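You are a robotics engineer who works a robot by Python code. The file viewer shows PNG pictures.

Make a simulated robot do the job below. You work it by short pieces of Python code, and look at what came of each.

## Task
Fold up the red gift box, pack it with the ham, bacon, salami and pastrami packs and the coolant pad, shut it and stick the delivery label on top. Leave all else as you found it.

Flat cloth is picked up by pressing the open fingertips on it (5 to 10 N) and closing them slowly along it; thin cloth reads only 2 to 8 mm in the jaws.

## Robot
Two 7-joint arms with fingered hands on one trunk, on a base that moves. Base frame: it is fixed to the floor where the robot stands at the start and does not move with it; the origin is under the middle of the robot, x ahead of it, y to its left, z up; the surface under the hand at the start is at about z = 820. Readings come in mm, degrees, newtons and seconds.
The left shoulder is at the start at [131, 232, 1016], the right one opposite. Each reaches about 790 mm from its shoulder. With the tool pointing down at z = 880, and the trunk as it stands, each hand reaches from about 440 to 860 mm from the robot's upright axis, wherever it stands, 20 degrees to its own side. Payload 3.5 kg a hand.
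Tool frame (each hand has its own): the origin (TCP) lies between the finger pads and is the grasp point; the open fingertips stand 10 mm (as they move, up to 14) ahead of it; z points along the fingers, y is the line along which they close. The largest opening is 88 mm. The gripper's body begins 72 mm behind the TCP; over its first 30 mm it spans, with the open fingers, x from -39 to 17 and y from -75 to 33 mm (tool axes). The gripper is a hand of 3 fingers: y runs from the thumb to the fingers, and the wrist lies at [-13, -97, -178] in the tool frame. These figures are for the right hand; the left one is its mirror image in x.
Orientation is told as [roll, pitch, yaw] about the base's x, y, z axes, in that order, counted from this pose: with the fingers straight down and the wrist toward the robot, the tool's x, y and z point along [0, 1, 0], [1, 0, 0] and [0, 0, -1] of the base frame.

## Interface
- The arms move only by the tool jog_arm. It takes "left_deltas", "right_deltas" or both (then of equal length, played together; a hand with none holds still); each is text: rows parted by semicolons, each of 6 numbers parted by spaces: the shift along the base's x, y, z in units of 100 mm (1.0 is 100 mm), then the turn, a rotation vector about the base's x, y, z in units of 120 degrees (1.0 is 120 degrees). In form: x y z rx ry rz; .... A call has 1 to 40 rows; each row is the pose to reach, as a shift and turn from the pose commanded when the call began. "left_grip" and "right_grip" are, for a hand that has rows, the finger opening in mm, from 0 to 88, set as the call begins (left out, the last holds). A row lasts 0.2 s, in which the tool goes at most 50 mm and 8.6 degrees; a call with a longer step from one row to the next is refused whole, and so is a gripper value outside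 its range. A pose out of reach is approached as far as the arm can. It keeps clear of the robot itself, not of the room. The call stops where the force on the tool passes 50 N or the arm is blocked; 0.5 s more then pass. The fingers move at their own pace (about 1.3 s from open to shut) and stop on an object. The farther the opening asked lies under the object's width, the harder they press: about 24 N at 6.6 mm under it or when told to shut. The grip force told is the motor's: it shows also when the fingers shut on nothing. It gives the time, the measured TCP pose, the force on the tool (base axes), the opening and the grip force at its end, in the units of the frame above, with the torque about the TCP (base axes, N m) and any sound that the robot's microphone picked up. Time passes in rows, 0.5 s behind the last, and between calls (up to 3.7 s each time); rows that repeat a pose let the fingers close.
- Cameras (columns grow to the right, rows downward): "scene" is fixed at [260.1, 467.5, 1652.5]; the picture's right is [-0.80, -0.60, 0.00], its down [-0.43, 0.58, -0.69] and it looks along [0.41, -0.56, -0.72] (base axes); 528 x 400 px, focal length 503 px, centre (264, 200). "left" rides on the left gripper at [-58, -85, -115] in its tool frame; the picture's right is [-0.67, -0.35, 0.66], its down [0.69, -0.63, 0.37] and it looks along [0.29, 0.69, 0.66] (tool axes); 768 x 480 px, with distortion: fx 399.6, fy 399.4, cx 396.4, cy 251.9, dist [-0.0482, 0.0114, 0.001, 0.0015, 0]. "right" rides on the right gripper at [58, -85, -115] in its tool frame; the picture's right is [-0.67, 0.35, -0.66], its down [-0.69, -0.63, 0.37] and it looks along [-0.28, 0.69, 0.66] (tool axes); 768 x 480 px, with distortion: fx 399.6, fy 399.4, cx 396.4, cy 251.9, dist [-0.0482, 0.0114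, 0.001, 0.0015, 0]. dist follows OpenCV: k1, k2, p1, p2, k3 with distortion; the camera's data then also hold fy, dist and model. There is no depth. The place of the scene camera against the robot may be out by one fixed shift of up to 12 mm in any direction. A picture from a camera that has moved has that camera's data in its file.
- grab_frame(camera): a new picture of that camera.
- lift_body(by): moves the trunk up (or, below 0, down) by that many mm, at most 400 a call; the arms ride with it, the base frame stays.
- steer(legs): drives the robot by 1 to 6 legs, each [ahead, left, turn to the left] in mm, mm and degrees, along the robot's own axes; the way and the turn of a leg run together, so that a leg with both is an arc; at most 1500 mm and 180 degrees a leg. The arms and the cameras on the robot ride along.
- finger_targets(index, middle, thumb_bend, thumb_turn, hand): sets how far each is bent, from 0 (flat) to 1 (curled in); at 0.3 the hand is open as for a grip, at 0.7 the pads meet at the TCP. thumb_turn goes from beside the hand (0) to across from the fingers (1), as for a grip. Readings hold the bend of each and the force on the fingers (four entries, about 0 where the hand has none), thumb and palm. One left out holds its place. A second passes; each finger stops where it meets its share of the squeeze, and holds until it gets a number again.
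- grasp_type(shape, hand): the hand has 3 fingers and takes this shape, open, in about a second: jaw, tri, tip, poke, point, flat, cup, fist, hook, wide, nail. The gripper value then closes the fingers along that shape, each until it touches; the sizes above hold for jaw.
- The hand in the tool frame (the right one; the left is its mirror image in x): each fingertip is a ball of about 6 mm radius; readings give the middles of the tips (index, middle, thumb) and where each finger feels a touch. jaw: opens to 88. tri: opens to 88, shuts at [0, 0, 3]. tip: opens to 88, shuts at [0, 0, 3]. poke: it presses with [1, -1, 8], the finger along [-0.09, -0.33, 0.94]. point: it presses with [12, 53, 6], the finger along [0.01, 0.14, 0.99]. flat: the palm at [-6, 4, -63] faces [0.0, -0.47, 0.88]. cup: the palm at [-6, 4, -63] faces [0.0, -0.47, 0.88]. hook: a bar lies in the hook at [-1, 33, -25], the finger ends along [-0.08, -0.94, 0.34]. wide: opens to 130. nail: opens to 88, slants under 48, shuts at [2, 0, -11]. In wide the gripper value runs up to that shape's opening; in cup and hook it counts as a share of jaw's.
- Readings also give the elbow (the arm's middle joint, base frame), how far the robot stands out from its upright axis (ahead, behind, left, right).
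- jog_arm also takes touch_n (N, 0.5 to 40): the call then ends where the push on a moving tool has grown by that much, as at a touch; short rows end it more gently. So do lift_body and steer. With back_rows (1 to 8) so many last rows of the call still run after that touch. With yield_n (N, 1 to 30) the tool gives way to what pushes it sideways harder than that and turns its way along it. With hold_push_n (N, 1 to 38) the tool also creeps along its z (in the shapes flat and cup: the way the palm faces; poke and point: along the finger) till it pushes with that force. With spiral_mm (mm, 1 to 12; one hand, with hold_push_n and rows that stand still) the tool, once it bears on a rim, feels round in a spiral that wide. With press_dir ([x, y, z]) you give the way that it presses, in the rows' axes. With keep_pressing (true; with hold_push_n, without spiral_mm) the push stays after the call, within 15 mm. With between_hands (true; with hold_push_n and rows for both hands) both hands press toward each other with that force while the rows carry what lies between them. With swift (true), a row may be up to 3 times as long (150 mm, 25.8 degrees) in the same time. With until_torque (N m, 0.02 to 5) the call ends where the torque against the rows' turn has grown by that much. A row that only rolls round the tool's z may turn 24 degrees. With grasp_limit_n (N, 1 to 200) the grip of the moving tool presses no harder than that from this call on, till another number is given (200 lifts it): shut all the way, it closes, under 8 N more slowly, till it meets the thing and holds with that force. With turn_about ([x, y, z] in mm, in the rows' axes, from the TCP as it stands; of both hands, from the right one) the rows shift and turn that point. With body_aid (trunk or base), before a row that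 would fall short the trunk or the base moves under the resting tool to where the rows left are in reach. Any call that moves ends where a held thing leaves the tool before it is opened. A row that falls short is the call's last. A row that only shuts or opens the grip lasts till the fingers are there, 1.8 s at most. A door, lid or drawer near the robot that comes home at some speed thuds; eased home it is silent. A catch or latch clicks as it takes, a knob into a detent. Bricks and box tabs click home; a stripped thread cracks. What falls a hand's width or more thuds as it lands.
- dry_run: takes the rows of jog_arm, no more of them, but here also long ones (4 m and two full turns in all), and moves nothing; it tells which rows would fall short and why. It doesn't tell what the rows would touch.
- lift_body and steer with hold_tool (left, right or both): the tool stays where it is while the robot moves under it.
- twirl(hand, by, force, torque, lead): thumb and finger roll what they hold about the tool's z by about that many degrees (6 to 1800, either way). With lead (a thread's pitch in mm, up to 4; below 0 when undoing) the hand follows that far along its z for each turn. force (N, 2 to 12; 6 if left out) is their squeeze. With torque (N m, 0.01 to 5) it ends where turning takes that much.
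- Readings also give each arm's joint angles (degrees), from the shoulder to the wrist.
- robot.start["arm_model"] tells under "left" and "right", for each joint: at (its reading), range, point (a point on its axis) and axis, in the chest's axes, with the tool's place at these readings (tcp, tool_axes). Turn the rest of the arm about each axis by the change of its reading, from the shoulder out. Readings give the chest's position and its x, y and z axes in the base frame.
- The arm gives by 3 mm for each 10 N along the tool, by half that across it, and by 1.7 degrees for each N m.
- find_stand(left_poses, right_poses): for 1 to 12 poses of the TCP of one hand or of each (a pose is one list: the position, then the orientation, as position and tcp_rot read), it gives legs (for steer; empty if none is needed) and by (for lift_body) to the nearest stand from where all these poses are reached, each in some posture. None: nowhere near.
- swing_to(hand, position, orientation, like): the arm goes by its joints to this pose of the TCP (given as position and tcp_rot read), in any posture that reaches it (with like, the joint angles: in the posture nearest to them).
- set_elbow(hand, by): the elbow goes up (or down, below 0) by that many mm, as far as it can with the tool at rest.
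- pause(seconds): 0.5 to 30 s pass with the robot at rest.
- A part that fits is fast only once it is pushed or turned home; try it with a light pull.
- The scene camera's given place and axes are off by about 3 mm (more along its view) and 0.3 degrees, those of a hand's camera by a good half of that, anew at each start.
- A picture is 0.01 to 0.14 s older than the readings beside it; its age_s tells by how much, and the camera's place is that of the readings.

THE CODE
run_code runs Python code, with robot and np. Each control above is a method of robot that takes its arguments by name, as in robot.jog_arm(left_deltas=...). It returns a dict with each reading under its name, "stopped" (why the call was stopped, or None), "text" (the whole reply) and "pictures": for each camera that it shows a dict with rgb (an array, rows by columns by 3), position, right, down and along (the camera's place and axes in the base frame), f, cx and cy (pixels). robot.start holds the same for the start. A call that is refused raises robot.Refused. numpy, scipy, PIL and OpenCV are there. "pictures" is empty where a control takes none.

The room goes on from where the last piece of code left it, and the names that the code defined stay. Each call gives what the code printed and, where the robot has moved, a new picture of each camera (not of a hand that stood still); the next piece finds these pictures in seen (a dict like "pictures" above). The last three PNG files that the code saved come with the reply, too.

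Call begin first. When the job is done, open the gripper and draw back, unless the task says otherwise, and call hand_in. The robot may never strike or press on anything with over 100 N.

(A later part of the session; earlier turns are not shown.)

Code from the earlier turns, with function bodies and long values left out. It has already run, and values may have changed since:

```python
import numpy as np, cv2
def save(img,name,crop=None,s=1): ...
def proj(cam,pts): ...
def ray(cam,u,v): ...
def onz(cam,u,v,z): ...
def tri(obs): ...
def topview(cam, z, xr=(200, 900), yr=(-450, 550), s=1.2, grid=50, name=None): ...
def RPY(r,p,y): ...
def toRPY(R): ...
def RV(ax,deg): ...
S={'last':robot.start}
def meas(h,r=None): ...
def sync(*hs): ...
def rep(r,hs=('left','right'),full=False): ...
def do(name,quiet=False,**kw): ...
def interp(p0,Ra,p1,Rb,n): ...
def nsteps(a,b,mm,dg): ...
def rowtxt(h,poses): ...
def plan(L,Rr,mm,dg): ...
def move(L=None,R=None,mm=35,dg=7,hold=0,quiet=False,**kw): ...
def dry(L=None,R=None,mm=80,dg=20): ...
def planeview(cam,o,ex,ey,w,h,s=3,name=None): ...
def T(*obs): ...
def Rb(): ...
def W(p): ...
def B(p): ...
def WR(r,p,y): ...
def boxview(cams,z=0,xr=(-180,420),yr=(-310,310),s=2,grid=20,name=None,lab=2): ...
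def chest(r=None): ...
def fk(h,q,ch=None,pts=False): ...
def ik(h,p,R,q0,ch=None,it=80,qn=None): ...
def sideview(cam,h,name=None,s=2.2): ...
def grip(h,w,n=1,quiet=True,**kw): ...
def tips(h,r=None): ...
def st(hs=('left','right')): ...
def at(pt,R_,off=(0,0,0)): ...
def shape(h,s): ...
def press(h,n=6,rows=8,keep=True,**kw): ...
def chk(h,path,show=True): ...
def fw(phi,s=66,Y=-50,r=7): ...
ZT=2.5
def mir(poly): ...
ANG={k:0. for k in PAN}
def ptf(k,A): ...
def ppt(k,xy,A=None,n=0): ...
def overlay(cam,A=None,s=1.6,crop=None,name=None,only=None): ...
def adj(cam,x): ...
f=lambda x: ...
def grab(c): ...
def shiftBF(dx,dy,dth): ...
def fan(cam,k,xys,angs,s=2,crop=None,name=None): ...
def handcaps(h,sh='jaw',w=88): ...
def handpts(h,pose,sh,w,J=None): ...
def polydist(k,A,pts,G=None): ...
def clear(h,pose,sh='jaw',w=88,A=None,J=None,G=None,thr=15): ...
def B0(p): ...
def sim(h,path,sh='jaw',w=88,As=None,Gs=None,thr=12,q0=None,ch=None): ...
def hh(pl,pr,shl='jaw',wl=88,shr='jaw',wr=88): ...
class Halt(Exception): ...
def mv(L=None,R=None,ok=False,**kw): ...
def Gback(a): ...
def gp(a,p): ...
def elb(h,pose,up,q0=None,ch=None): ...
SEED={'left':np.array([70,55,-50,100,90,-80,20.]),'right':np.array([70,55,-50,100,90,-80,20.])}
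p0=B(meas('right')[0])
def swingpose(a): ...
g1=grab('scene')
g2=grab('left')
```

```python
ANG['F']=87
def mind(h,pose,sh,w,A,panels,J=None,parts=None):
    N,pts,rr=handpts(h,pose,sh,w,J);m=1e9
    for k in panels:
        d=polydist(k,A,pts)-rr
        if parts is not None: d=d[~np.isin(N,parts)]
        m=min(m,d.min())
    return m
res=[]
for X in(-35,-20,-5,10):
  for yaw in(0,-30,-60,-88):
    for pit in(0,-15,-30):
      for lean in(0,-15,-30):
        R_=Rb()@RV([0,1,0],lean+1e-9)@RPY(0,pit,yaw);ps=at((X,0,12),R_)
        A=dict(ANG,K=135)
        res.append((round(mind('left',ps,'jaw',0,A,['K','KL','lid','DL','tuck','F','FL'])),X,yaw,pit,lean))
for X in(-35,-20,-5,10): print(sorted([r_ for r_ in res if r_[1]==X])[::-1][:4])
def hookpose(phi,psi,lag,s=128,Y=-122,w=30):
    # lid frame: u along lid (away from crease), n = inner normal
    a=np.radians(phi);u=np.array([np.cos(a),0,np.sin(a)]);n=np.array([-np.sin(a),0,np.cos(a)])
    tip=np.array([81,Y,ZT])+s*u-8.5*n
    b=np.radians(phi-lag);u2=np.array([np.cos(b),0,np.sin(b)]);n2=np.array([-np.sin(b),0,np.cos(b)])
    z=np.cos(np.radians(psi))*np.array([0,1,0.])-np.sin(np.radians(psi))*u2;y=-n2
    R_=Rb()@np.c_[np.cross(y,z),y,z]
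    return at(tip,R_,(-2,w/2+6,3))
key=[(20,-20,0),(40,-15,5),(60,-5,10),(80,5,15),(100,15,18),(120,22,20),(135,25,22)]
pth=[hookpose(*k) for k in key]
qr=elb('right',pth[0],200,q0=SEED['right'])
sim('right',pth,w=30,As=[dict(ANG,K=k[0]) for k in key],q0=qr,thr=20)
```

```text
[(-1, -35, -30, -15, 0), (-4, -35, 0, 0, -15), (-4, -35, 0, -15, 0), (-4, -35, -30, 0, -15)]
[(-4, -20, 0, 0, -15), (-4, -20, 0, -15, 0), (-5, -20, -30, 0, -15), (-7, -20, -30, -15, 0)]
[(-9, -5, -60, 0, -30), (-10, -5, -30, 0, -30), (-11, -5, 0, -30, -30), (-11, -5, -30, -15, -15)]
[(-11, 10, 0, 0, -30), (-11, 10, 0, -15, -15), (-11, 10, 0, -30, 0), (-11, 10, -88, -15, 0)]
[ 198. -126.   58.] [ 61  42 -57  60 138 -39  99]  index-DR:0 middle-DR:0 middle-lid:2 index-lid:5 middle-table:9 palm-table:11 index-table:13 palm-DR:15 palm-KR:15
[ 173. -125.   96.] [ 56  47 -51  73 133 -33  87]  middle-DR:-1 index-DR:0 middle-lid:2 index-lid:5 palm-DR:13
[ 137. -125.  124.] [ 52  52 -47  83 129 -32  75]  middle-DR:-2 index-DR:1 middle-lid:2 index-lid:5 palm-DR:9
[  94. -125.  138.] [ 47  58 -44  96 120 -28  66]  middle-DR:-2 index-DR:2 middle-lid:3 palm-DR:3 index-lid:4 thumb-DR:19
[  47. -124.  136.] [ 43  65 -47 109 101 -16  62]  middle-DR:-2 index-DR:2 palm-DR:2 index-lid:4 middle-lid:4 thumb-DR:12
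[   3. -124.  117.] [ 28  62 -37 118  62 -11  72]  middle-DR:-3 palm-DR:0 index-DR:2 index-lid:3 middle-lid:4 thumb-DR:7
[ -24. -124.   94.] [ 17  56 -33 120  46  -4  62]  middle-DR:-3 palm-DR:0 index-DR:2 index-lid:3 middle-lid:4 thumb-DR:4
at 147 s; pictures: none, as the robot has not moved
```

```python
key=[(20,-20,0,128,-122),(40,-12,5,120,-118),(60,0,8,105,-110),(80,10,10,92,-104),(100,18,12,88,-104),(120,24,14,88,-104),(135,28,16,88,-104)]
pth=[hookpose(*k) for k in key]
sim('right',pth,w=30,As=[dict(ANG,K=k[0]) for k in key],q0=qr,thr=20)
res=[]
for sh in('jaw','poke'):
 for X in(-40,-30,-20):
  for Y in(-45,-20):
   for yaw in(0,-20,-40):
    for pit in(-10,-20,-30):
      for lean in(0,-10):
        R_=Rb()@RV([0,1,0],lean+1e-9)@RPY(0,pit,yaw);ps=at((X,Y,9),R_,(0,0,3))
        A=dict(ANG,K=135,lid=4,F=80)
        a=mind('left',ps,sh,0,A,['K','KL','lid','DL','tuck']);b=mind('left',ps,sh,0,A,['F','FL','FR'])
        if min(a,b)>-4: res.append((round(min(a,b)),round(a),round(b),sh,X,Y,yaw,pit,lean,hh(ps,pth[-1],sh,0,'jaw',30)))
for r_ in sorted(res)[::-1][:14]: print(r_)
```

```text
[ 198. -126.   58.] [ 61  42 -57  60 138 -39  99]  index-DR:0 middle-DR:0 middle-lid:2 index-lid:5 middle-table:9 palm-table:11 index-table:13 palm-DR:15 palm-KR:15
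[ 167. -121.   91.] [ 56  47 -52  72 133 -36  86]  middle-DR:-1 index-DR:0 middle-lid:0 index-lid:2 palm-DR:13 palm-KR:16
[ 126. -113.  104.] [ 52  51 -48  84 126 -33  72]  middle-lid:-1 middle-DR:0 index-lid:1 index-DR:2 palm-DR:7 middle-K:12 palm-KR:14 middle-KR:18
[  86. -107.  101.] [ 46  54 -47  95 113 -25  61]  middle-lid:-1 index-lid:1 middle-K:1 palm-DR:1 middle-DR:3 index-DR:7 middle-KR:12 palm-KR:13 index-K:15 thumb-DR:18
[  53. -106.   94.] [ 42  58 -49 104  92 -12  56]  palm-DR:-5 middle-lid:-2 middle-K:-1 index-lid:1 middle-DR:2 index-DR:8 middle-KR:10 index-K:11 thumb-DR:14 palm-KR:19
[  23. -106.   80.] [ 28  53 -39 110  62  -7  56]  palm-DR:-11 middle-lid:-2 middle-K:-1 index-lid:1 middle-DR:2 index-DR:8 middle-KR:10 index-K:11 thumb-DR:11
[   5. -106.   63.] [ 20  49 -37 111  49   1  46]  palm-DR:-11 flange-FR:-8 middle-lid:-2 middle-K:-1 middle-DR:1 index-lid:2 thumb-DR:8 index-DR:9 middle-KR:10 index-K:11 wrist-FR:12 wristbody-FR:18 wristbody-table:18
(0, 2, 0, 'poke', -30, -20, -20, -10, -10, (61, 'index', 'thumb'))
(0, 2, 0, 'poke', -30, -20, -20, -20, 0, (64, 'index', 'thumb'))
(0, 2, 0, 'poke', -30, -45, -20, -10, -10, (37, 'index', 'thumb'))
(0, 2, 0, 'poke', -30, -45, -20, -20, 0, (39, 'index', 'thumb'))
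(0, 2, 0, 'jaw', -30, -20, -20, -10, -10, (58, 'index', 'thumb'))
(0, 2, 0, 'jaw', -30, -20, -20, -20, 0, (60, 'index', 'thumb'))
(0, 2, 0, 'jaw', -30, -45, -20, -10, -10, (34, 'index', 'thumb'))
(0, 2, 0, 'jaw', -30, -45, -20, -20, 0, (36, 'index', 'thumb'))
(-1, 4, -1, 'poke', -30, -20, 0, -10, -10, (65, 'thumb', 'thumb'))
(-1, 4, -1, 'poke', -30, -20, 0, -20, 0, (65, 'thumb', 'thumb'))
(-1, 4, -1, 'poke', -30, -45, 0, -10, -10, (41, 'index', 'thumb'))
(-1, 4, -1, 'poke', -30, -45, 0, -20, 0, (41, 'index', 'thumb'))
(-1, 4, -1, 'jaw', -30, -20, 0, -10, -10, (64, 'index', 'thumb'))
(-1, 4, -1, 'jaw', -30, -20, 0, -20, 0, (64, 'index', 'thumb'))
at 147 s; pictures: none, as the robot has not moved
```

```python
r=mv(L=[at((30,60,90),WR(0,0,-80)),at((12,35,28),WR(0,0,-80))],left_grip=88)
r=mv(L=at((12,35,0),WR(0,0,-80)),touch_n=3,mm=4)
r=press('left',10,rows=6)
r=grip('right',36,n=2,grasp_limit_n=200)
r=mv(R=at(ppt('F',(-190,-50)),WR(0,-12,8)),mm=15)
def back(pose,d,up=0): return (pose[0]-pose[1][:,2]*d+np.array([0,0,up]),pose[1])
h0=hookpose(20,-20,0,128,-122,w=40)
pth=[at((-40,-140,140),WR(0,-10,30)),at((80,-220,150),WR(35,-10,45)),back(h0,85,50),back(h0,80),h0]
print(toRPY(Rb().T@h0[1]))
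sim('right',pth,w=40,thr=20);dry(R=pth)
```

```text
L B [10.1 34.9 22. ] rpy [ -0.4   1.1 -79.9] F [-0.3  0.1 -0.5] tips [[14.0, -15.7, 19.2], [27.2, -13.7, 17.8], [1.5, 84.3, 22.1]] ff [0.0, 0.1, 0.0, 0.0, 0.0, 0.0] w 80.6 q [93, 50, -100, 100, 112, -31, -14]
["stopped in row 4 (left hand): the force on the tool changed by as much as was asked; the commanded pose now lies on the row's line, as far along as the tool got"]
L B [10. 35. 13.] rpy [ -0.4   1.  -79.9] F [-0.7  0.3 -0.2] tips [[13.9, -15.7, 10.3], [27.0, -13.6, 8.9], [1.4, 84.4, 13.0]] ff [0.0, 0.0, 0.0, 0.1, 0.1, 0.1] w 80.6 q [92, 50, -100, 99, 111, -30, -14]
L B [10.1 35.1 11.4] rpy [  0.1   0.  -80. ] F [-0.6  2.8  9.8] tips [[13.9, -15.6, 9.5], [27.1, -13.6, 8.2], [1.6, 84.5, 10.5]] ff [0.0, 10.2, 0.1, 0.0, 0.0, 0.1] w 80.3 q [91, 50, -100, 99, 110, -30, -15]
R B [-88.  -49.8 111.7] rpy [ -0.4 -12.1   7.8] F [-0.1 -0.3  0. ] tips [[-64.3, -42.6, 113.0], [-63.0, -55.5, 113.8], [-110.6, -52.4, 103.8]] ff [0.0, 0.0, 0.0, 0.0, 0.0, 0.1] w 35.2 q [70, 38, -69, 141, 76, -140, 144]
[110.  70.  -0.]
[ -40. -140.  140.] [ 61  71 -52 139  67 -75  77]  
[  80. -220.  150.] [ 62  62 -46  75 150 -75  -5]  
[ 169. -205.  103.] [ 67  61 -73  72 164 -38  86]  
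[ 170. -201.   54.] [ 62  55 -70  65 164 -39  81]  middle-table:3 palm-table:6 index-table:8
[ 196. -126.   63.] [ 69  47 -75  62 160 -33  85]  index-DR:0 middle-DR:0 middle-lid:2 index-lid:5 middle-table:12 palm-DR:14 palm-KR:14 palm-table:15 index-table:17
every row is in reach
right fingertips at the last pose, as now bent (base frame): [[631.0, -407.0, 862.0], [619.0, -402.0, 857.0], [610.0, -404.0, 905.0]]
at 156 s; pictures: scene, right, left
```

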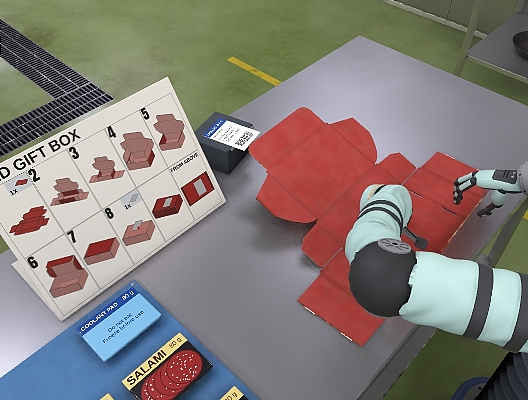

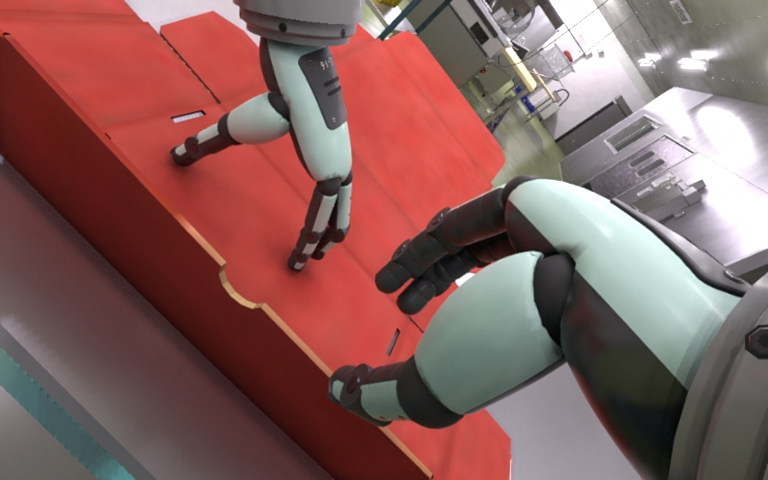

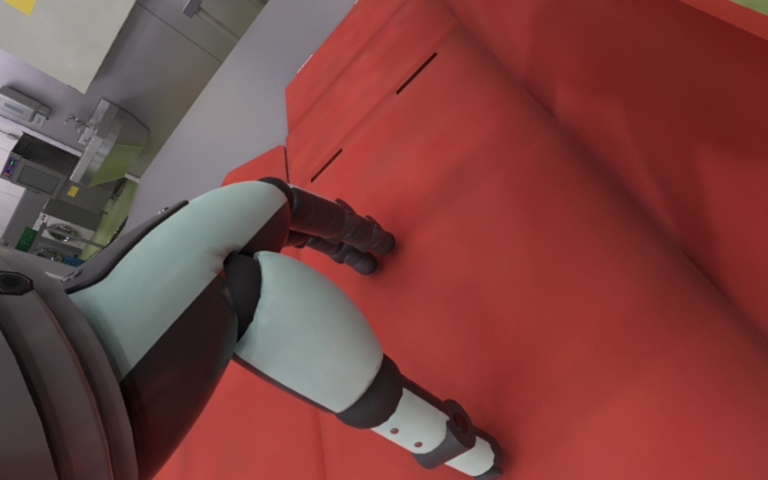

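```python
h0=hookpose(18.5,-14,0,150,-127,w=44)
pth=[at((-40,-140,140),WR(0,-10,30)),at((80,-220,150),WR(35,-10,45)),back(h0,85,50),back(h0,80,3),h0]
sim('right',pth,w=44,thr=20);dry(R=pth)
r=mv(R=pth[:3],right_grip=44)
r=mv(R=pth[3],mm=8)
overlay(grab('right'),name='a.png');
```

```text
[ -40. -140.  140.] [ 61  71 -52 139  67 -75  77]  
[  80. -220.  150.] [ 62  62 -46  75 150 -75  -5]  
[ 199. -213.  112.] [ 71  53 -69  53 164 -58  92]  
[ 200. -208.   66.] [ 67  46 -66  44 164 -60  86]  middle-table:16 index-DR:19
[ 218. -130.   69.] [ 72  39 -70  43 160 -53  89]  middle-DR:3 index-DR:4 palm-DR:6 middle-lid:8 index-lid:11 middle-table:19
every row is in reach
right fingertips at the last pose, as now bent (base frame): [[652.0, -413.0, 867.0], [639.0, -410.0, 863.0], [632.0, -411.0, 911.0]]
R B [ 196.4 -212.2  111.1] rpy [103.5  71.8  -0.3] F [ 1.  -0.8  0.8] tips [[210.8, -209.7, 86.2], [197.0, -207.3, 82.4], [188.1, -209.7, 138.5]] ff [0.1, 0.0, 0.0, 0.0, 0.1, 0.1] w 42.4 q [62, 49, -47, 55, 144, -65, 103]
R B [ 201.  -208.    65.5] rpy [103.2  71.7  -0.4] F [-0.3  0.7  0.8] tips [[215.5, -205.5, 40.6], [201.7, -203.1, 36.7], [192.7, -205.4, 92.9]] ff [0.0, 0.1, 0.0, 0.0, 0.1, 0.1] w 42.4 q [59, 42, -42, 46, 140, -67, 98]
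at 166 s; pictures: scene, right, a.png
```

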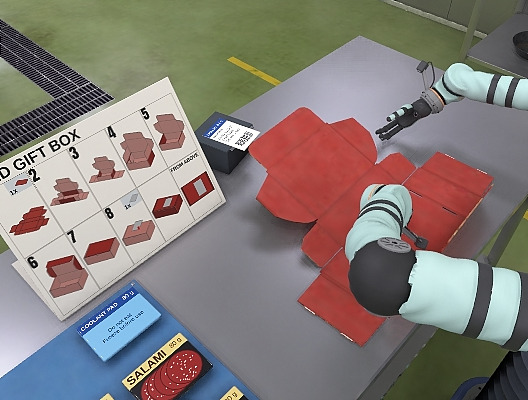

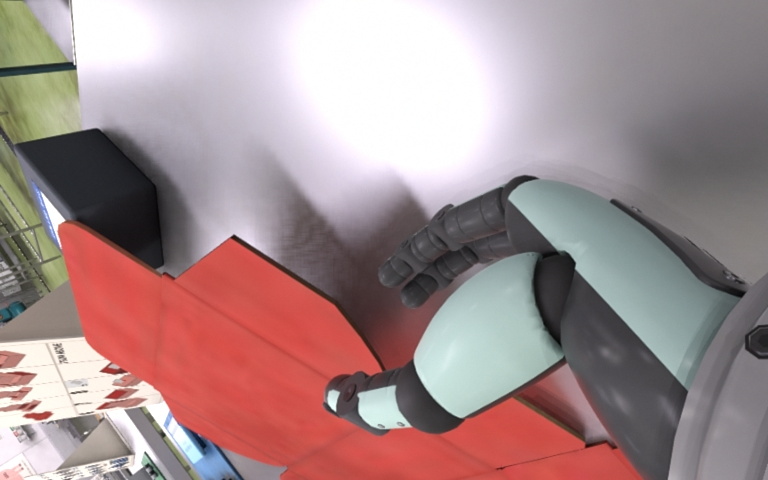

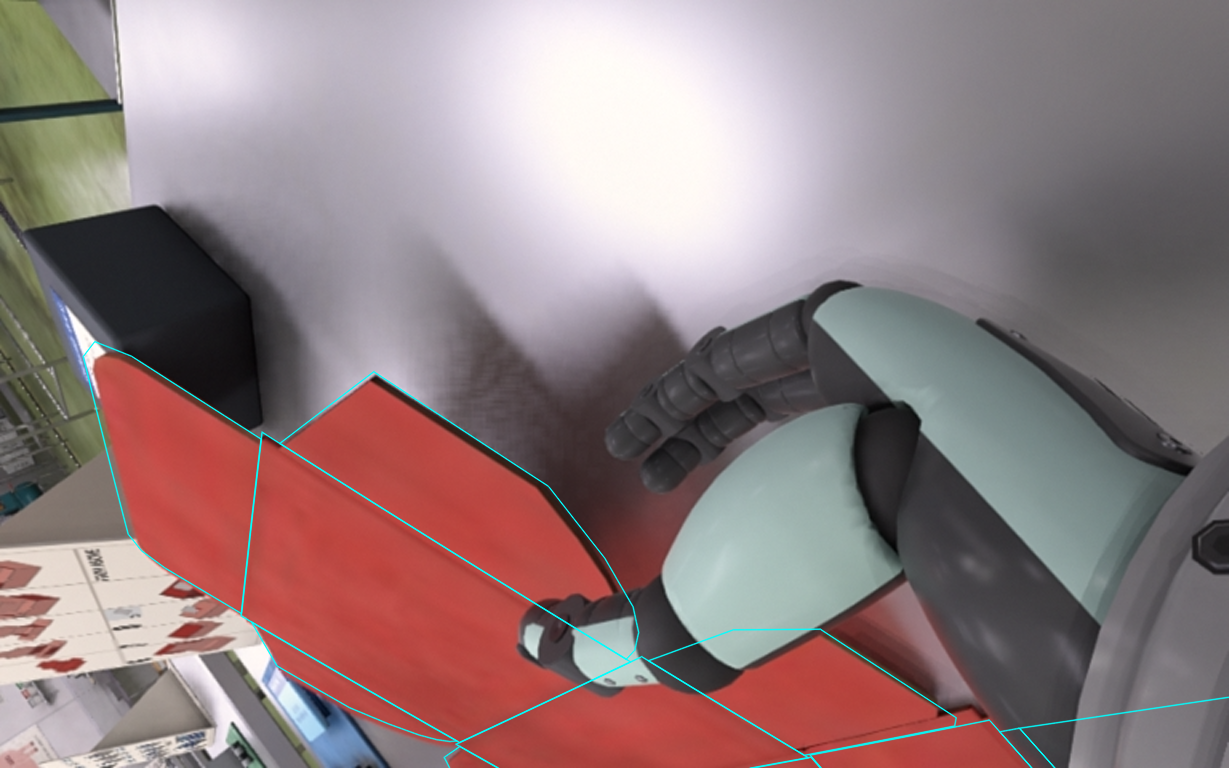

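```python
r=mv(R=h0,mm=8)
key=[(26,-13,0),(34,-11,2),(42,-9,4),(50,-6,6),(58,-3,8),(64,-1,9)]
r=mv(R=[hookpose(*k,s=148,Y=-127,w=44) for k in key],mm=6,dg=3,hold=2);st(['left'])
ANG['K']=58;ANG['lid']=10
overlay(grab('scene'),s=3.2,crop=(220,60,528,360),name='a.png');
```

```text
R B [ 217.6 -131.1   68.8] rpy [103.1  71.7  -0.5] F [-1.1 -0.2  0. ] tips [[232.1, -128.6, 43.9], [218.3, -126.2, 40.0], [209.3, -128.5, 96.2]] ff [0.1, 0.0, 0.0, 0.1, 0.1, 0.1] w 42.4 q [64, 35, -45, 46, 134, -60, 101]
R B [ 133.2 -130.4  146.8] rpy [90.6 35.2 -0.2] F [ 1.3  0.1 -0.3] tips [[158.6, -126.8, 134.6], [150.3, -127.6, 123.3], [109.3, -127.9, 163.7]] ff [0.0, 2.0, 0.0, 0.1, 0.0, 0.0] w 43.3 q [49, 51, -37, 87, 119, -40, 81]
L B [10.5 34.4 11.5] rpy [  0.2   0.  -80. ] F [-0.4  1.9  9.9] tips [[14.4, -16.3, 9.6], [28.5, -12.9, 8.3], [1.7, 84.9, 10.9]] ff [0.0, 10.5, 0.0, 0.0, 0.0, 0.1] w 80.5 q [91, 50, -100, 99, 110, -30, -14]
at 176 s; pictures: scene, right, a.png
```

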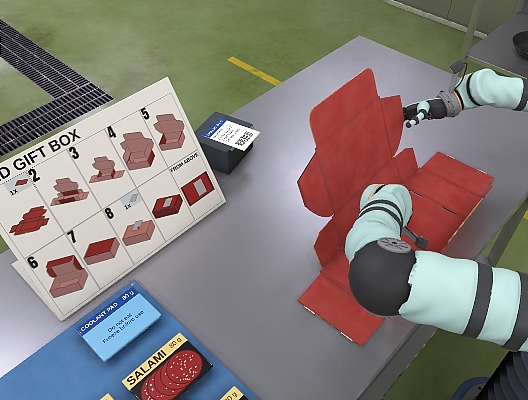

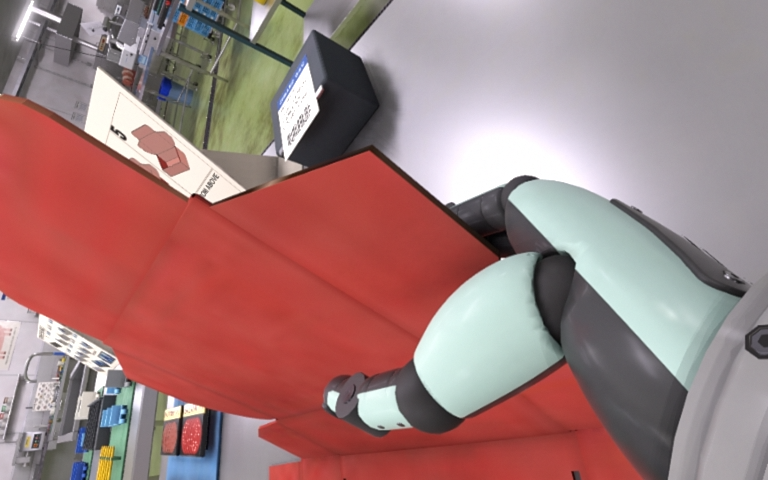

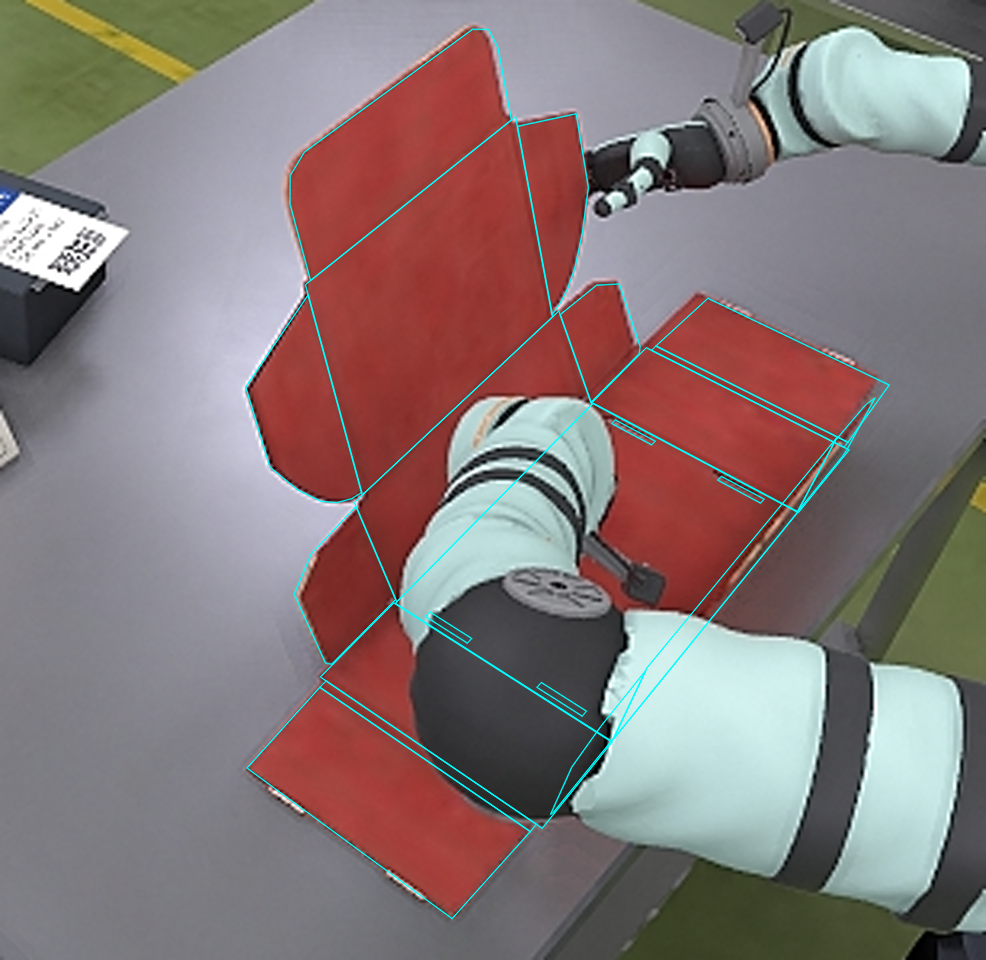

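```python
r=mv(R=[hookpose(*k,s=148,Y=-127,w=44) for k in[(72,2,10),(80,4,11),(86,5,12)]],mm=6,dg=3,hold=2)
r=mv(R=[hookpose(*k,s=148,Y=-127,w=44) for k in[(75,3,10),(60,0,8),(47,-4,4)]],mm=8,dg=4,hold=2)
ANG['K']=50;ANG['lid']=0
overlay(grab('scene'),s=3.2,crop=(220,60,528,360),name='a.png')
res=[]
A=dict(ANG,K=132,lid=5)
for s_ in(80,90,100,110):
  for Y in(-105,-115,-122):
    for psi in(0,8,16,24):
      for lag in(15,25,35):
        ps=hookpose(133,psi,lag,s_,Y,w=44)
        N,pts,rr=handpts('right',ps,'jaw',44)
        tipmask=(np.linalg.norm(pts-B(ps[0]+ps[1]@[-2,28,3]),axis=1)<18)
        m=min((polydist(k,A,pts)-rr)[~tipmask].min() for k in('K','KR','lid','DR','F','FR','SR','IR'))
        res.append((round(m,1),s_,Y,psi,lag,round(B(ps[0]+ps[1]@[-13,-97,-178])[2])))
for s_ in(80,90,100,110): print([tuple(map(float,x)) for x in sorted([x for x in res if x[1]==s_])[::-1][:4]])
```

```text
R B [  75.1 -129.6  157.7] rpy [84.6 16.2 -0.1] F [ 1.7  0.1 -0.1] tips [[103.0, -125.4, 154.0], [99.8, -128.2, 140.7], [47.0, -127.1, 165.6]] ff [0.0, 1.6, 0.0, 0.0, 0.0, 0.1] w 43.7 q [38, 56, -31, 104, 107, -30, 69]
R B [ 170.  -129.9  124.4] rpy [93.3 47.2 -0.3] F [ 0.2  0.1 -0.2] tips [[192.4, -126.5, 107.3], [182.7, -127.1, 97.3], [150.3, -127.4, 145.9]] ff [0.1, 0.1, 0.0, 0.1, 0.0, 0.0] w 43.7 q [55, 46, -40, 73, 126, -48, 87]
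[(6.6, 80.0, -122.0, 24.0, 15.0, 64.0), (6.0, 80.0, -122.0, 24.0, 25.0, 89.0), (4.8, 80.0, -115.0, 16.0, 25.0, 66.0), (4.8, 80.0, -122.0, 16.0, 25.0, 66.0)]
[(7.1, 90.0, -122.0, 16.0, 15.0, 50.0), (6.6, 90.0, -122.0, 16.0, 25.0, 73.0), (5.3, 90.0, -122.0, 8.0, 25.0, 49.0), (5.0, 90.0, -115.0, 8.0, 25.0, 49.0)]
[(5.8, 100.0, -122.0, 16.0, 25.0, 80.0), (5.2, 100.0, -122.0, 16.0, 15.0, 57.0), (4.6, 100.0, -115.0, 8.0, 25.0, 56.0), (4.6, 100.0, -122.0, 8.0, 25.0, 56.0)]
[(5.3, 110.0, -122.0, 8.0, 25.0, 64.0), (3.7, 110.0, -122.0, 8.0, 35.0, 86.0), (3.6, 110.0, -122.0, 8.0, 15.0, 43.0), (2.4, 110.0, -122.0, 16.0, 25.0, 88.0)]
at 185 s; pictures: scene, right, a.png
```

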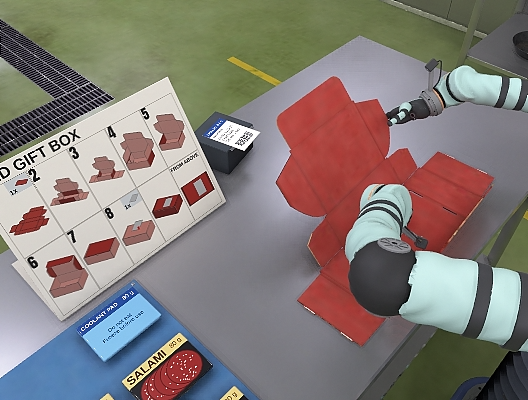

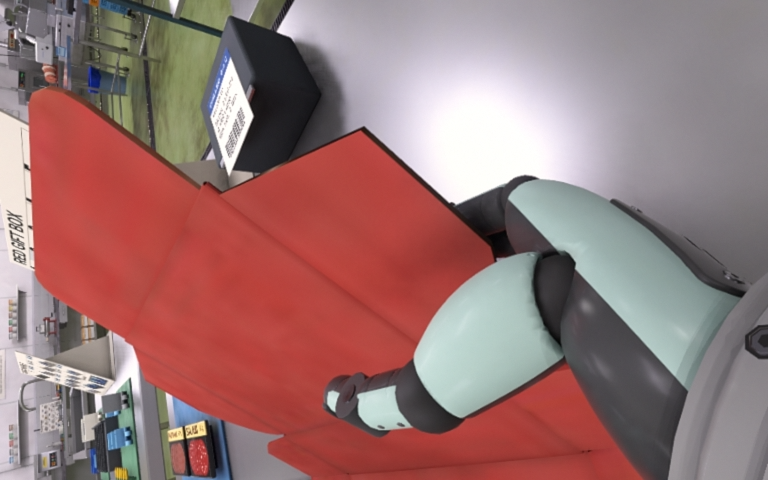

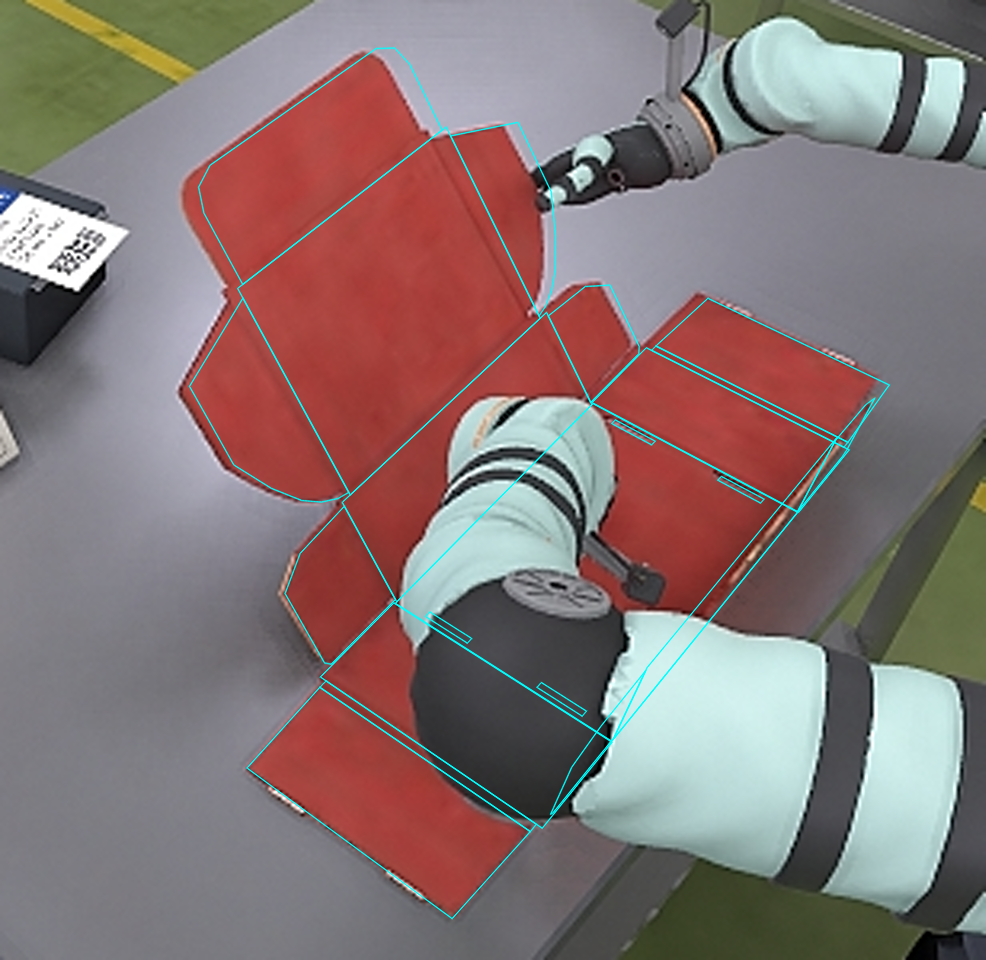

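```python
ANG['K']=46
sync('left')
Rp=WR(0,-20,-22)
pin2=at((-29,-35,9),Rp,(0,0,3))
pth=[at((10,35,70),WR(0,0,-80)),at((-10,-10,85),WR(0,-12,-40)),at((-29,-35,40),Rp,(0,0,3)),at((-29,-35,20),Rp,(0,0,3))]
ql=sim('left',pth+[pin2],w=0,thr=25)
sim('left',[pin2],w=0,As=[dict(ANG,K=133,lid=6,F=82)],q0=ql,thr=25)
r=mv(L=pth[:1],mm=15)
r=mv(L=pth[1:],mm=15,left_grip=0,grasp_limit_n=10)
sim('left',[pin2],w=0,As=[dict(ANG,K=133,lid=6,F=82)],thr=25)
print(B(r['left_elbow']))
```

```text
[10. 35. 70.] [ 96  53 -97 102 117 -36 -13]  
[-10. -10.  85.] [ 88  50 -88 122  46 -61  94]  
[-30. -35.  43.] [ 75  35 -87 122  36 -96 123]  thumb-F:5
[-30. -35.  23.] [ 74  34 -89 120  32 -94 123]  thumb-F:-3 palm-F:8 thumb-floor:10 index-floor:13 middle-floor:13 thumb-table:13 index-table:16 middle-table:16 flange-F:19
[-30. -35.  12.] [ 73  34 -90 119  30 -93 124]  palm-F:-3 thumb-F:-3 thumb-floor:-1 index-floor:2 middle-floor:2 thumb-table:2 index-table:5 middle-table:5 flange-F:12
[-30. -35.  12.] [ 73  34 -90 119  30 -93 124]  forearm-tuck:-13 palm-F:-1 thumb-floor:-1 wristbody-tuck:0 index-floor:2 middle-floor:2 thumb-table:2 thumb-F:3 palm-lid:4 index-table:5 middle-table:5 flange-F:7 middle-lid:7 index-lid:11 forearm-lid:12 flange-lid:13 wrist-tuck:15 wristbody-lid:16 flange-tuck:17 forearm-DL:17 wrist-lid:18
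L B [ 8.8 34.6 67.2] rpy [ -0.1   1.  -80.1] F [ 0.3 -0.4 -0.5] tips [[12.6, -16.1, 64.4], [26.7, -12.7, 63.1], [0.1, 85.0, 67.5]] ff [0.1, 0.0, 0.0, 0.0, 0.1, 0.0] w 85.7 q [97, 53, -98, 103, 115, -36, -10]
L B [-29.4 -33.6  21.5] rpy [ -0.4 -19.  -21.9] F [1.4 0.2 0.2] tips [[-28.4, -39.7, 19.3], [-23.1, -26.9, 19.6], [-34.8, -31.9, 16.7]] ff [0.1, 0.1, 0.0, 0.1, 0.0, 0.0] w 0.0 q [74, 35, -90, 121, 33, -94, 124]
[-30. -35.  12.] [ 73  34 -91 119  31 -93 124]  forearm-tuck:-13 palm-F:-1 thumb-floor:-1 wristbody-tuck:0 index-floor:2 middle-floor:2 thumb-table:2 thumb-F:3 palm-lid:4 index-table:5 middle-table:5 flange-F:7 middle-lid:7 forearm-lid:11 index-lid:11 flange-lid:13 wrist-tuck:15 wristbody-lid:16 flange-tuck:17 forearm-DL:17 wrist-lid:18
[-115.8  311.6  225.8]
at 192 s; pictures: scene, left
```

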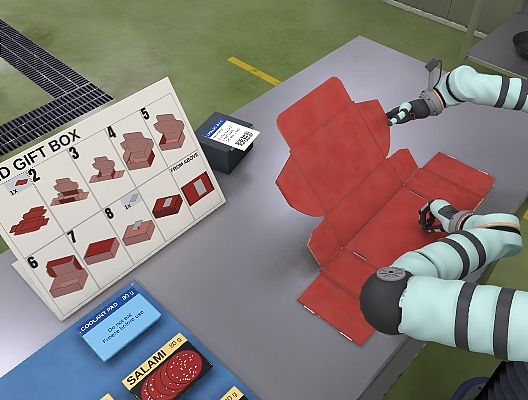

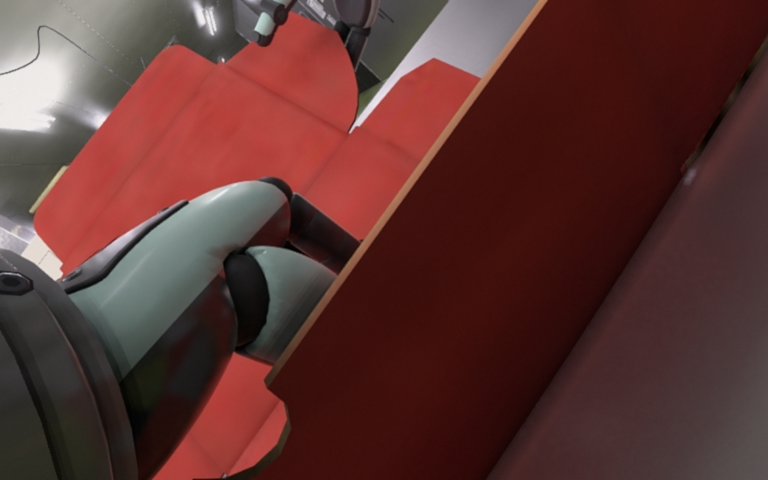

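```python
r=do('set_elbow',hand='left',by=-110,quiet=True);st(['left']);print(B(r['left_elbow']))
r=mv(L=at((-27,-35,0),Rp,(0,0,3)),touch_n=3,mm=4)
r=press('left',14,rows=8,press_dir=[0,0,-1])
sim('left',[meas('left')],w=0,As=[dict(ANG,K=133,lid=6,F=82)],thr=25)
r=mv(R=[hookpose(41,-4,4,148,-127,w=44),hookpose(40,3,4,98,-121,w=44)],mm=8,dg=3)
key=[(50,5,6),(65,8,10),(80,10,14),(95,12,18),(110,14,21),(122,15,23),(133,16,25)]
sim('right',[hookpose(*k,98,-121,w=44) for k in key],w=44,As=[dict(ANG,K=k[0]-1,lid=5) for k in key],thr=10)
overlay(grab('scene'),s=3.2,crop=(220,60,528,360),name='a.png');
```

```text
L B [-29.3 -33.4  21.9] rpy [ -0.4 -18.9 -21.8] F [-0.2 -0.3 -0.1] tips [[-28.3, -39.6, 19.7], [-26.1, -25.8, 18.7], [-30.7, -31.7, 19.9]] ff [0.0, 0.0, 0.0, 0.0, 0.0, 0.0] w 0.0 q [50, 30, -66, 121, 27, -95, 97]
[-182.2  321.   120.9]
["stopped in row 4 (left hand): the force on the tool changed by as much as was asked; the commanded pose now lies on the row's line, as far along as the tool got"]
L B [-29.7 -30.8  12.9] rpy [ -0.4 -19.  -21.8] F [ 0.4 -0.2 -0.7] tips [[-28.7, -36.9, 10.7], [-24.8, -23.3, 10.6], [-31.1, -29.5, 10.8]] ff [0.0, 0.1, 0.0, 0.0, 0.1, 0.0] w 0.0 q [49, 30, -67, 120, 25, -94, 97]
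L B [-30.4 -32.6  13.2] rpy [ -0.4 -18.8 -21.8] F [-2.3  1.5 14.1] tips [[-28.3, -37.7, 10.5], [-25.5, -25.1, 10.9], [-30.9, -31.4, 11.3]] ff [0.0, 0.0, 0.1, 0.1, 0.1, 0.0] w 0.0 q [49, 29, -67, 120, 25, -94, 97]
[-30. -33.  13.] [ 50  29 -67 119  26 -93  97]  wristbody-tuck:-5 thumb-floor:0 palm-F:2 palm-lid:2 index-floor:3 middle-floor:3 thumb-table:3 thumb-F:4 index-table:6 middle-lid:6 middle-table:6 forearm-tuck:7 flange-F:8 flange-lid:9 index-lid:9 wrist-tuck:11 wristbody-lid:12 flange-tuck:14 wrist-lid:15 forearm-lid:24
R B [ 145.6 -123.3   81.3] rpy [86.5 54.3 -0.1] F [-0.   0.1  0.9] tips [[165.4, -119.2, 61.3], [154.6, -121.5, 52.7], [128.4, -120.8, 104.9]] ff [0.0, 0.0, 0.0, 0.0, 0.1, 0.0] w 44.0 q [56, 45, -44, 70, 128, -57, 89]
[ 133. -124.   94.] [ 53  47 -42  75 124 -52  83]  middle-DR:-2 index-DR:1 middle-lid:2 index-lid:3 middle-K:6 middle-KR:8
[ 109. -124.  106.] [ 48  50 -40  86 117 -45  77]  middle-DR:-2 index-DR:2 middle-lid:2 index-lid:3 middle-K:5 middle-KR:8
[  82. -124.  111.] [ 42  53 -37  95 110 -37  70]  middle-DR:-3 index-DR:2 middle-lid:2 index-lid:4 middle-K:5 middle-KR:8
[  54. -124.  110.] [ 35  53 -34 103 103 -30  62]  middle-DR:-3 middle-lid:2 index-DR:3 index-lid:4 middle-K:5 middle-KR:8 palm-DR:9
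[  28. -123.  101.] [ 26  51 -30 108  99 -23  47]  middle-DR:-3 middle-lid:2 index-DR:3 index-lid:4 middle-K:6 palm-DR:7 middle-KR:8
[   8. -123.   88.] [ 18  45 -24 109 105 -23  25]  middle-DR:-3 middle-lid:2 index-DR:3 index-lid:4 middle-K:6 palm-DR:7 middle-KR:9
[  -7. -123.   74.] [ 11  36 -17 109 113 -29   4]  middle-DR:-4 middle-lid:2 index-DR:3 index-lid:4 middle-K:6 palm-DR:6 middle-KR:9 thumb-DR:10
at 199 s; pictures: scene, right, left, a.png
```

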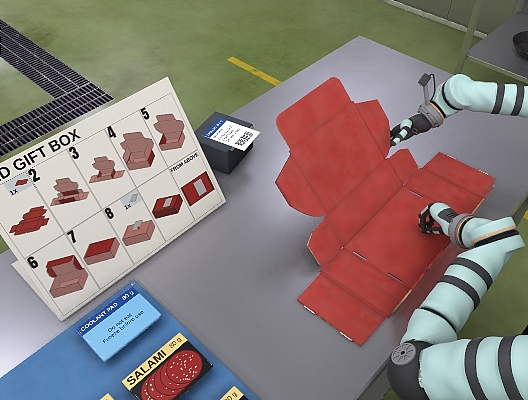

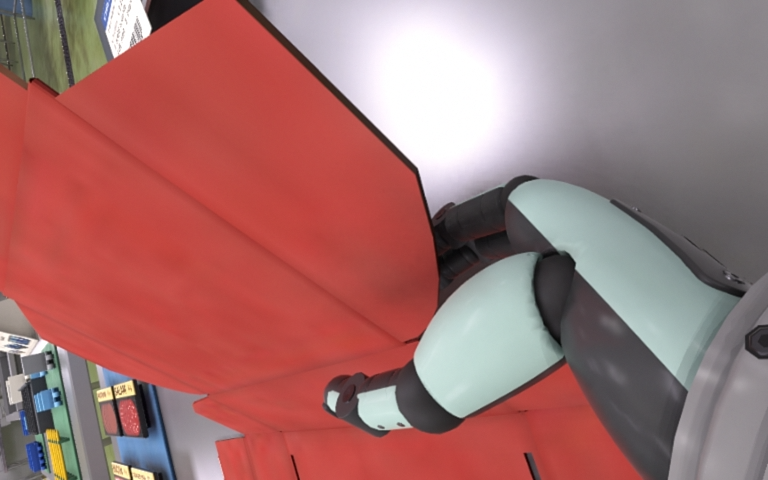

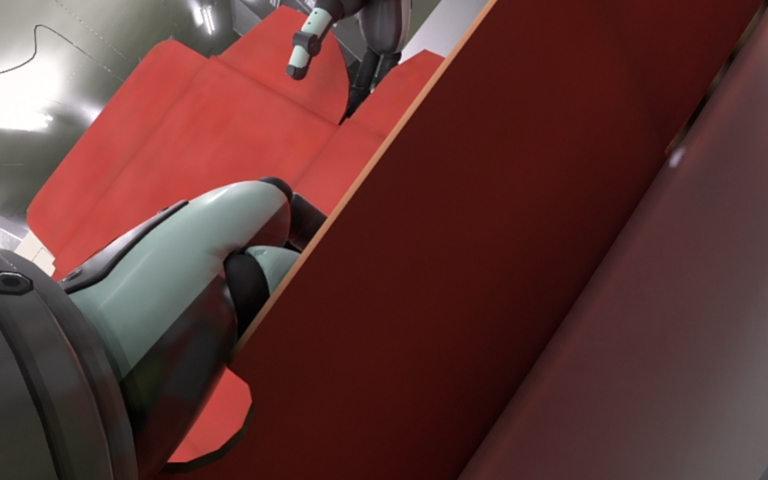

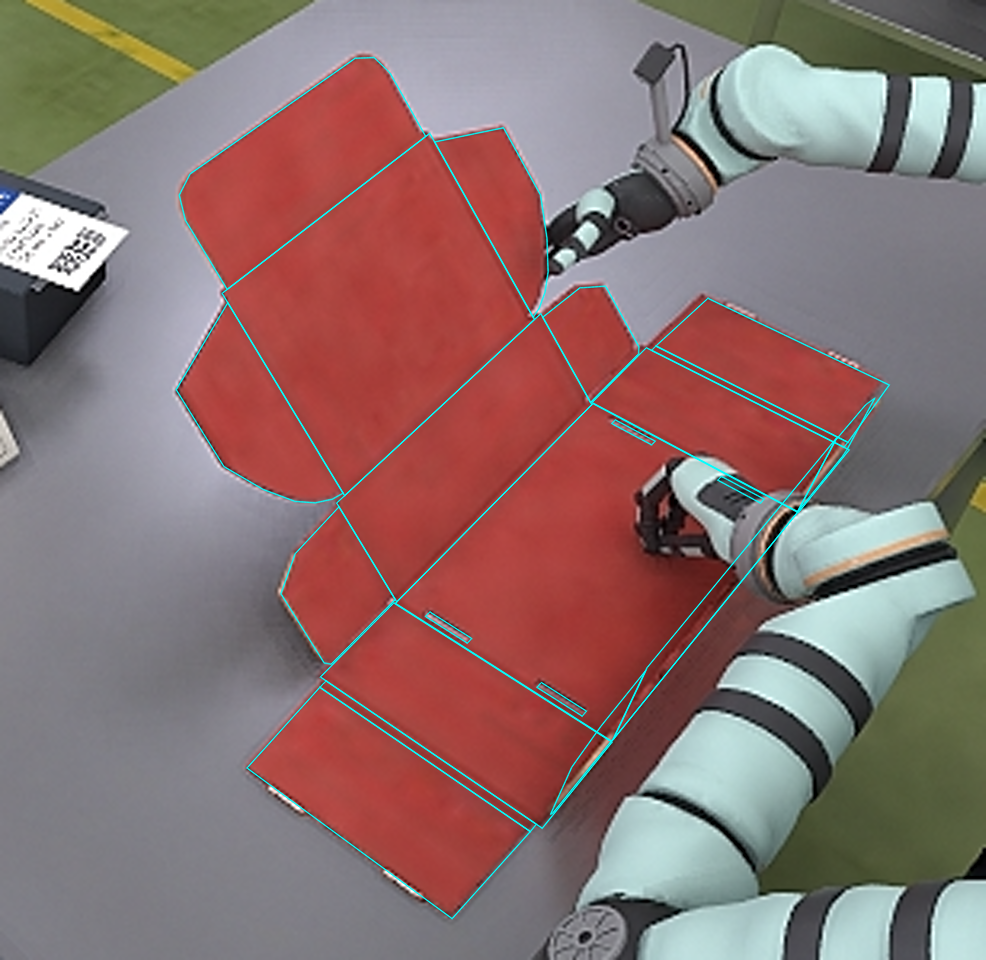

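```python
print(S['last']['left_wrist_torque'])
assert np.linalg.norm(S['last']['left_wrist_torque'])<0.4
r=mv(R=[hookpose(*k,98,-121,w=44) for k in key[:5]],mm=5,dg=3,hold=2);st(['left'])
ANG['K']=108;ANG['lid']=5
overlay(grab('scene'),s=3.2,crop=(220,60,528,360),name='a.png');
```

```text
[0.17, 0.22, -0.08]
R B [  24.9 -122.8  100.5] rpy [75.6  1.  -0.2] F [ 2.1 -0.5  1. ] tips [[52.8, -118.1, 103.5], [53.3, -123.0, 90.5], [-4.2, -120.4, 100.4]] ff [0.0, 2.2, 0.0, 0.0, 0.0, 0.0] w 43.8 q [26, 52, -30, 110, 96, -22, 50]
L B [-30.2 -32.9  13.2] rpy [ -0.3 -18.7 -22. ] F [-1.3  0.8 13.1] tips [[-28.2, -38.0, 10.5], [-25.3, -25.4, 10.9], [-30.7, -31.7, 11.3]] ff [0.0, 0.1, 0.0, 0.0, 0.1, 0.0] w 0.0 q [49, 29, -67, 120, 25, -94, 97]
at 205 s; pictures: scene, right, a.png
```

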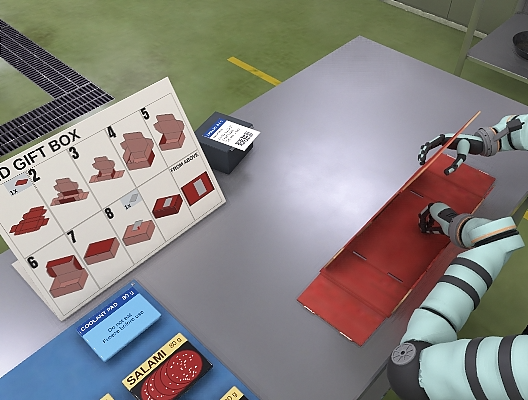

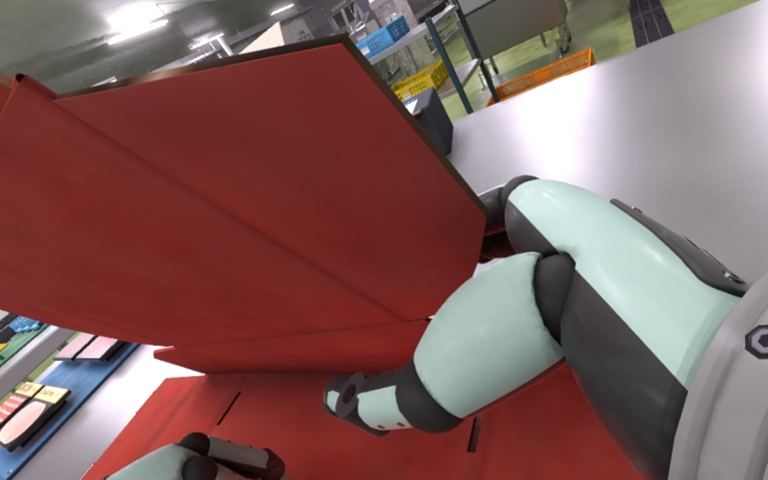

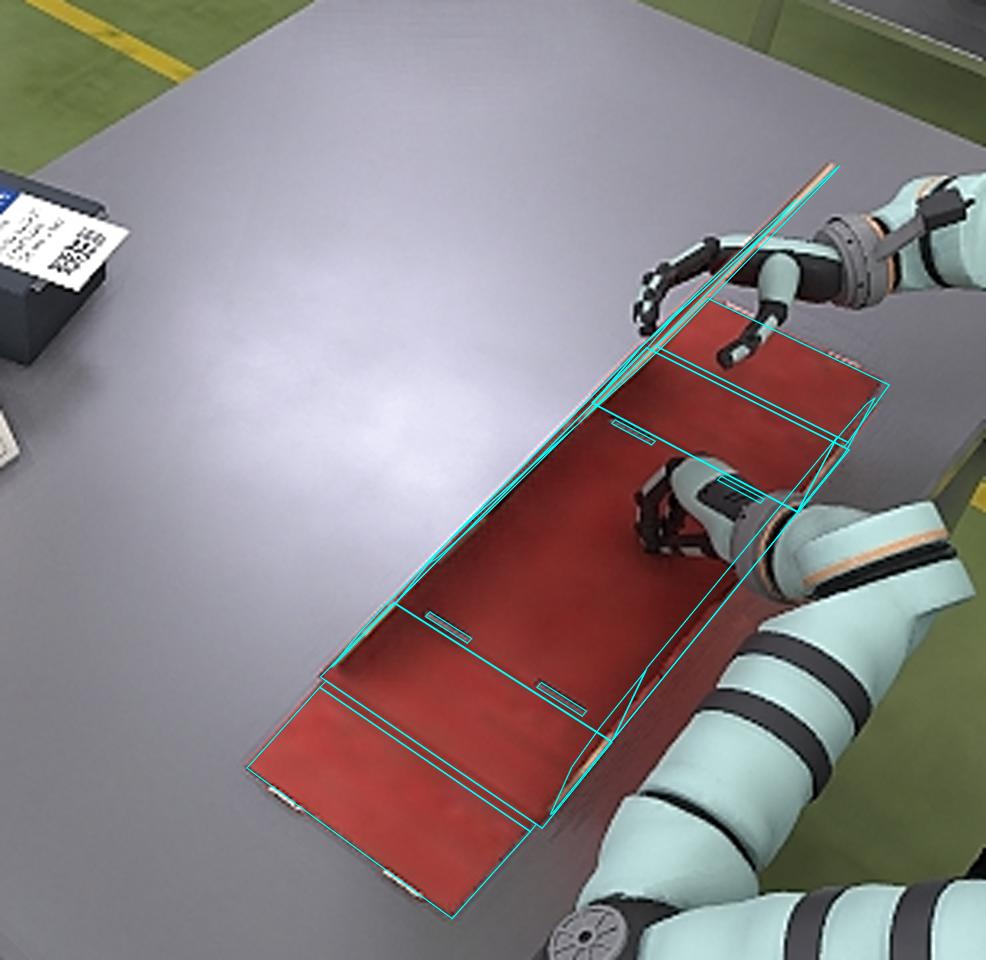

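```python
r=mv(R=[hookpose(*k,98,-121,w=44) for k in key[5:6]],mm=4,dg=3,hold=1)
r=mv(R=[hookpose(*k,98,-121,w=44) for k in key[6:]],mm=4,dg=3,hold=5);st(['left'])
ANG['K']=132;ANG['lid']=5
overlay(grab('scene'),s=3.2,crop=(220,60,528,360),name='a.png');
r=mv(R=[hookpose(*k,98,-121,w=44) for k in [key[5],key[4],key[3],key[2]]],mm=6,dg=4,hold=3)
ANG['K']=88;ANG['lid']=0
overlay(grab('scene'),s=3.2,crop=(220,60,528,360),name='b.png');
```

```text
R B [   8.1 -122.9   90.4] rpy [74.3 -8.9 -0.3] F [4.4 0.2 1.2] tips [[35.1, -118.2, 98.1], [37.7, -123.4, 85.4], [-20.6, -120.5, 85.2]] ff [0.0, 2.4, 0.0, 0.0, 0.0, 0.1] w 43.9 q [18, 47, -25, 111, 101, -21, 29]
R B [  -8.  -124.6   72.3] rpy [ 73.7 -17.9  -0.5] F [ 3.3 -1.5  1. ] tips [[17.4, -119.9, 84.0], [21.6, -124.1, 72.0], [-35.6, -122.1, 62.7]] ff [0.1, 2.4, 0.1, 0.0, 0.0, 0.0] w 43.4 q [10, 37, -18, 110, 110, -27, 6]
L B [-30.2 -32.9  13.2] rpy [ -0.3 -18.7 -22. ] F [-2.4  1.7 13.2] tips [[-28.2, -38.0, 10.5], [-25.3, -25.4, 10.9], [-30.7, -31.7, 11.3]] ff [0.0, 0.1, 0.2, 0.1, 0.0, 0.0] w 0.0 q [49, 29, -67, 120, 25, -94, 97]
R B [  79.9 -124.5  110.1] rpy [79.3 24.  -0.4] F [0.6 0.4 1. ] tips [[106.9, -120.1, 102.3], [101.6, -123.3, 89.9], [53.1, -122.0, 121.6]] ff [0.1, 0.1, 0.1, 0.0, 0.0, 0.0] w 44.0 q [43, 55, -39, 97, 109, -34, 72]
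at 213 s; pictures: scene, right, a.png, b.png
```

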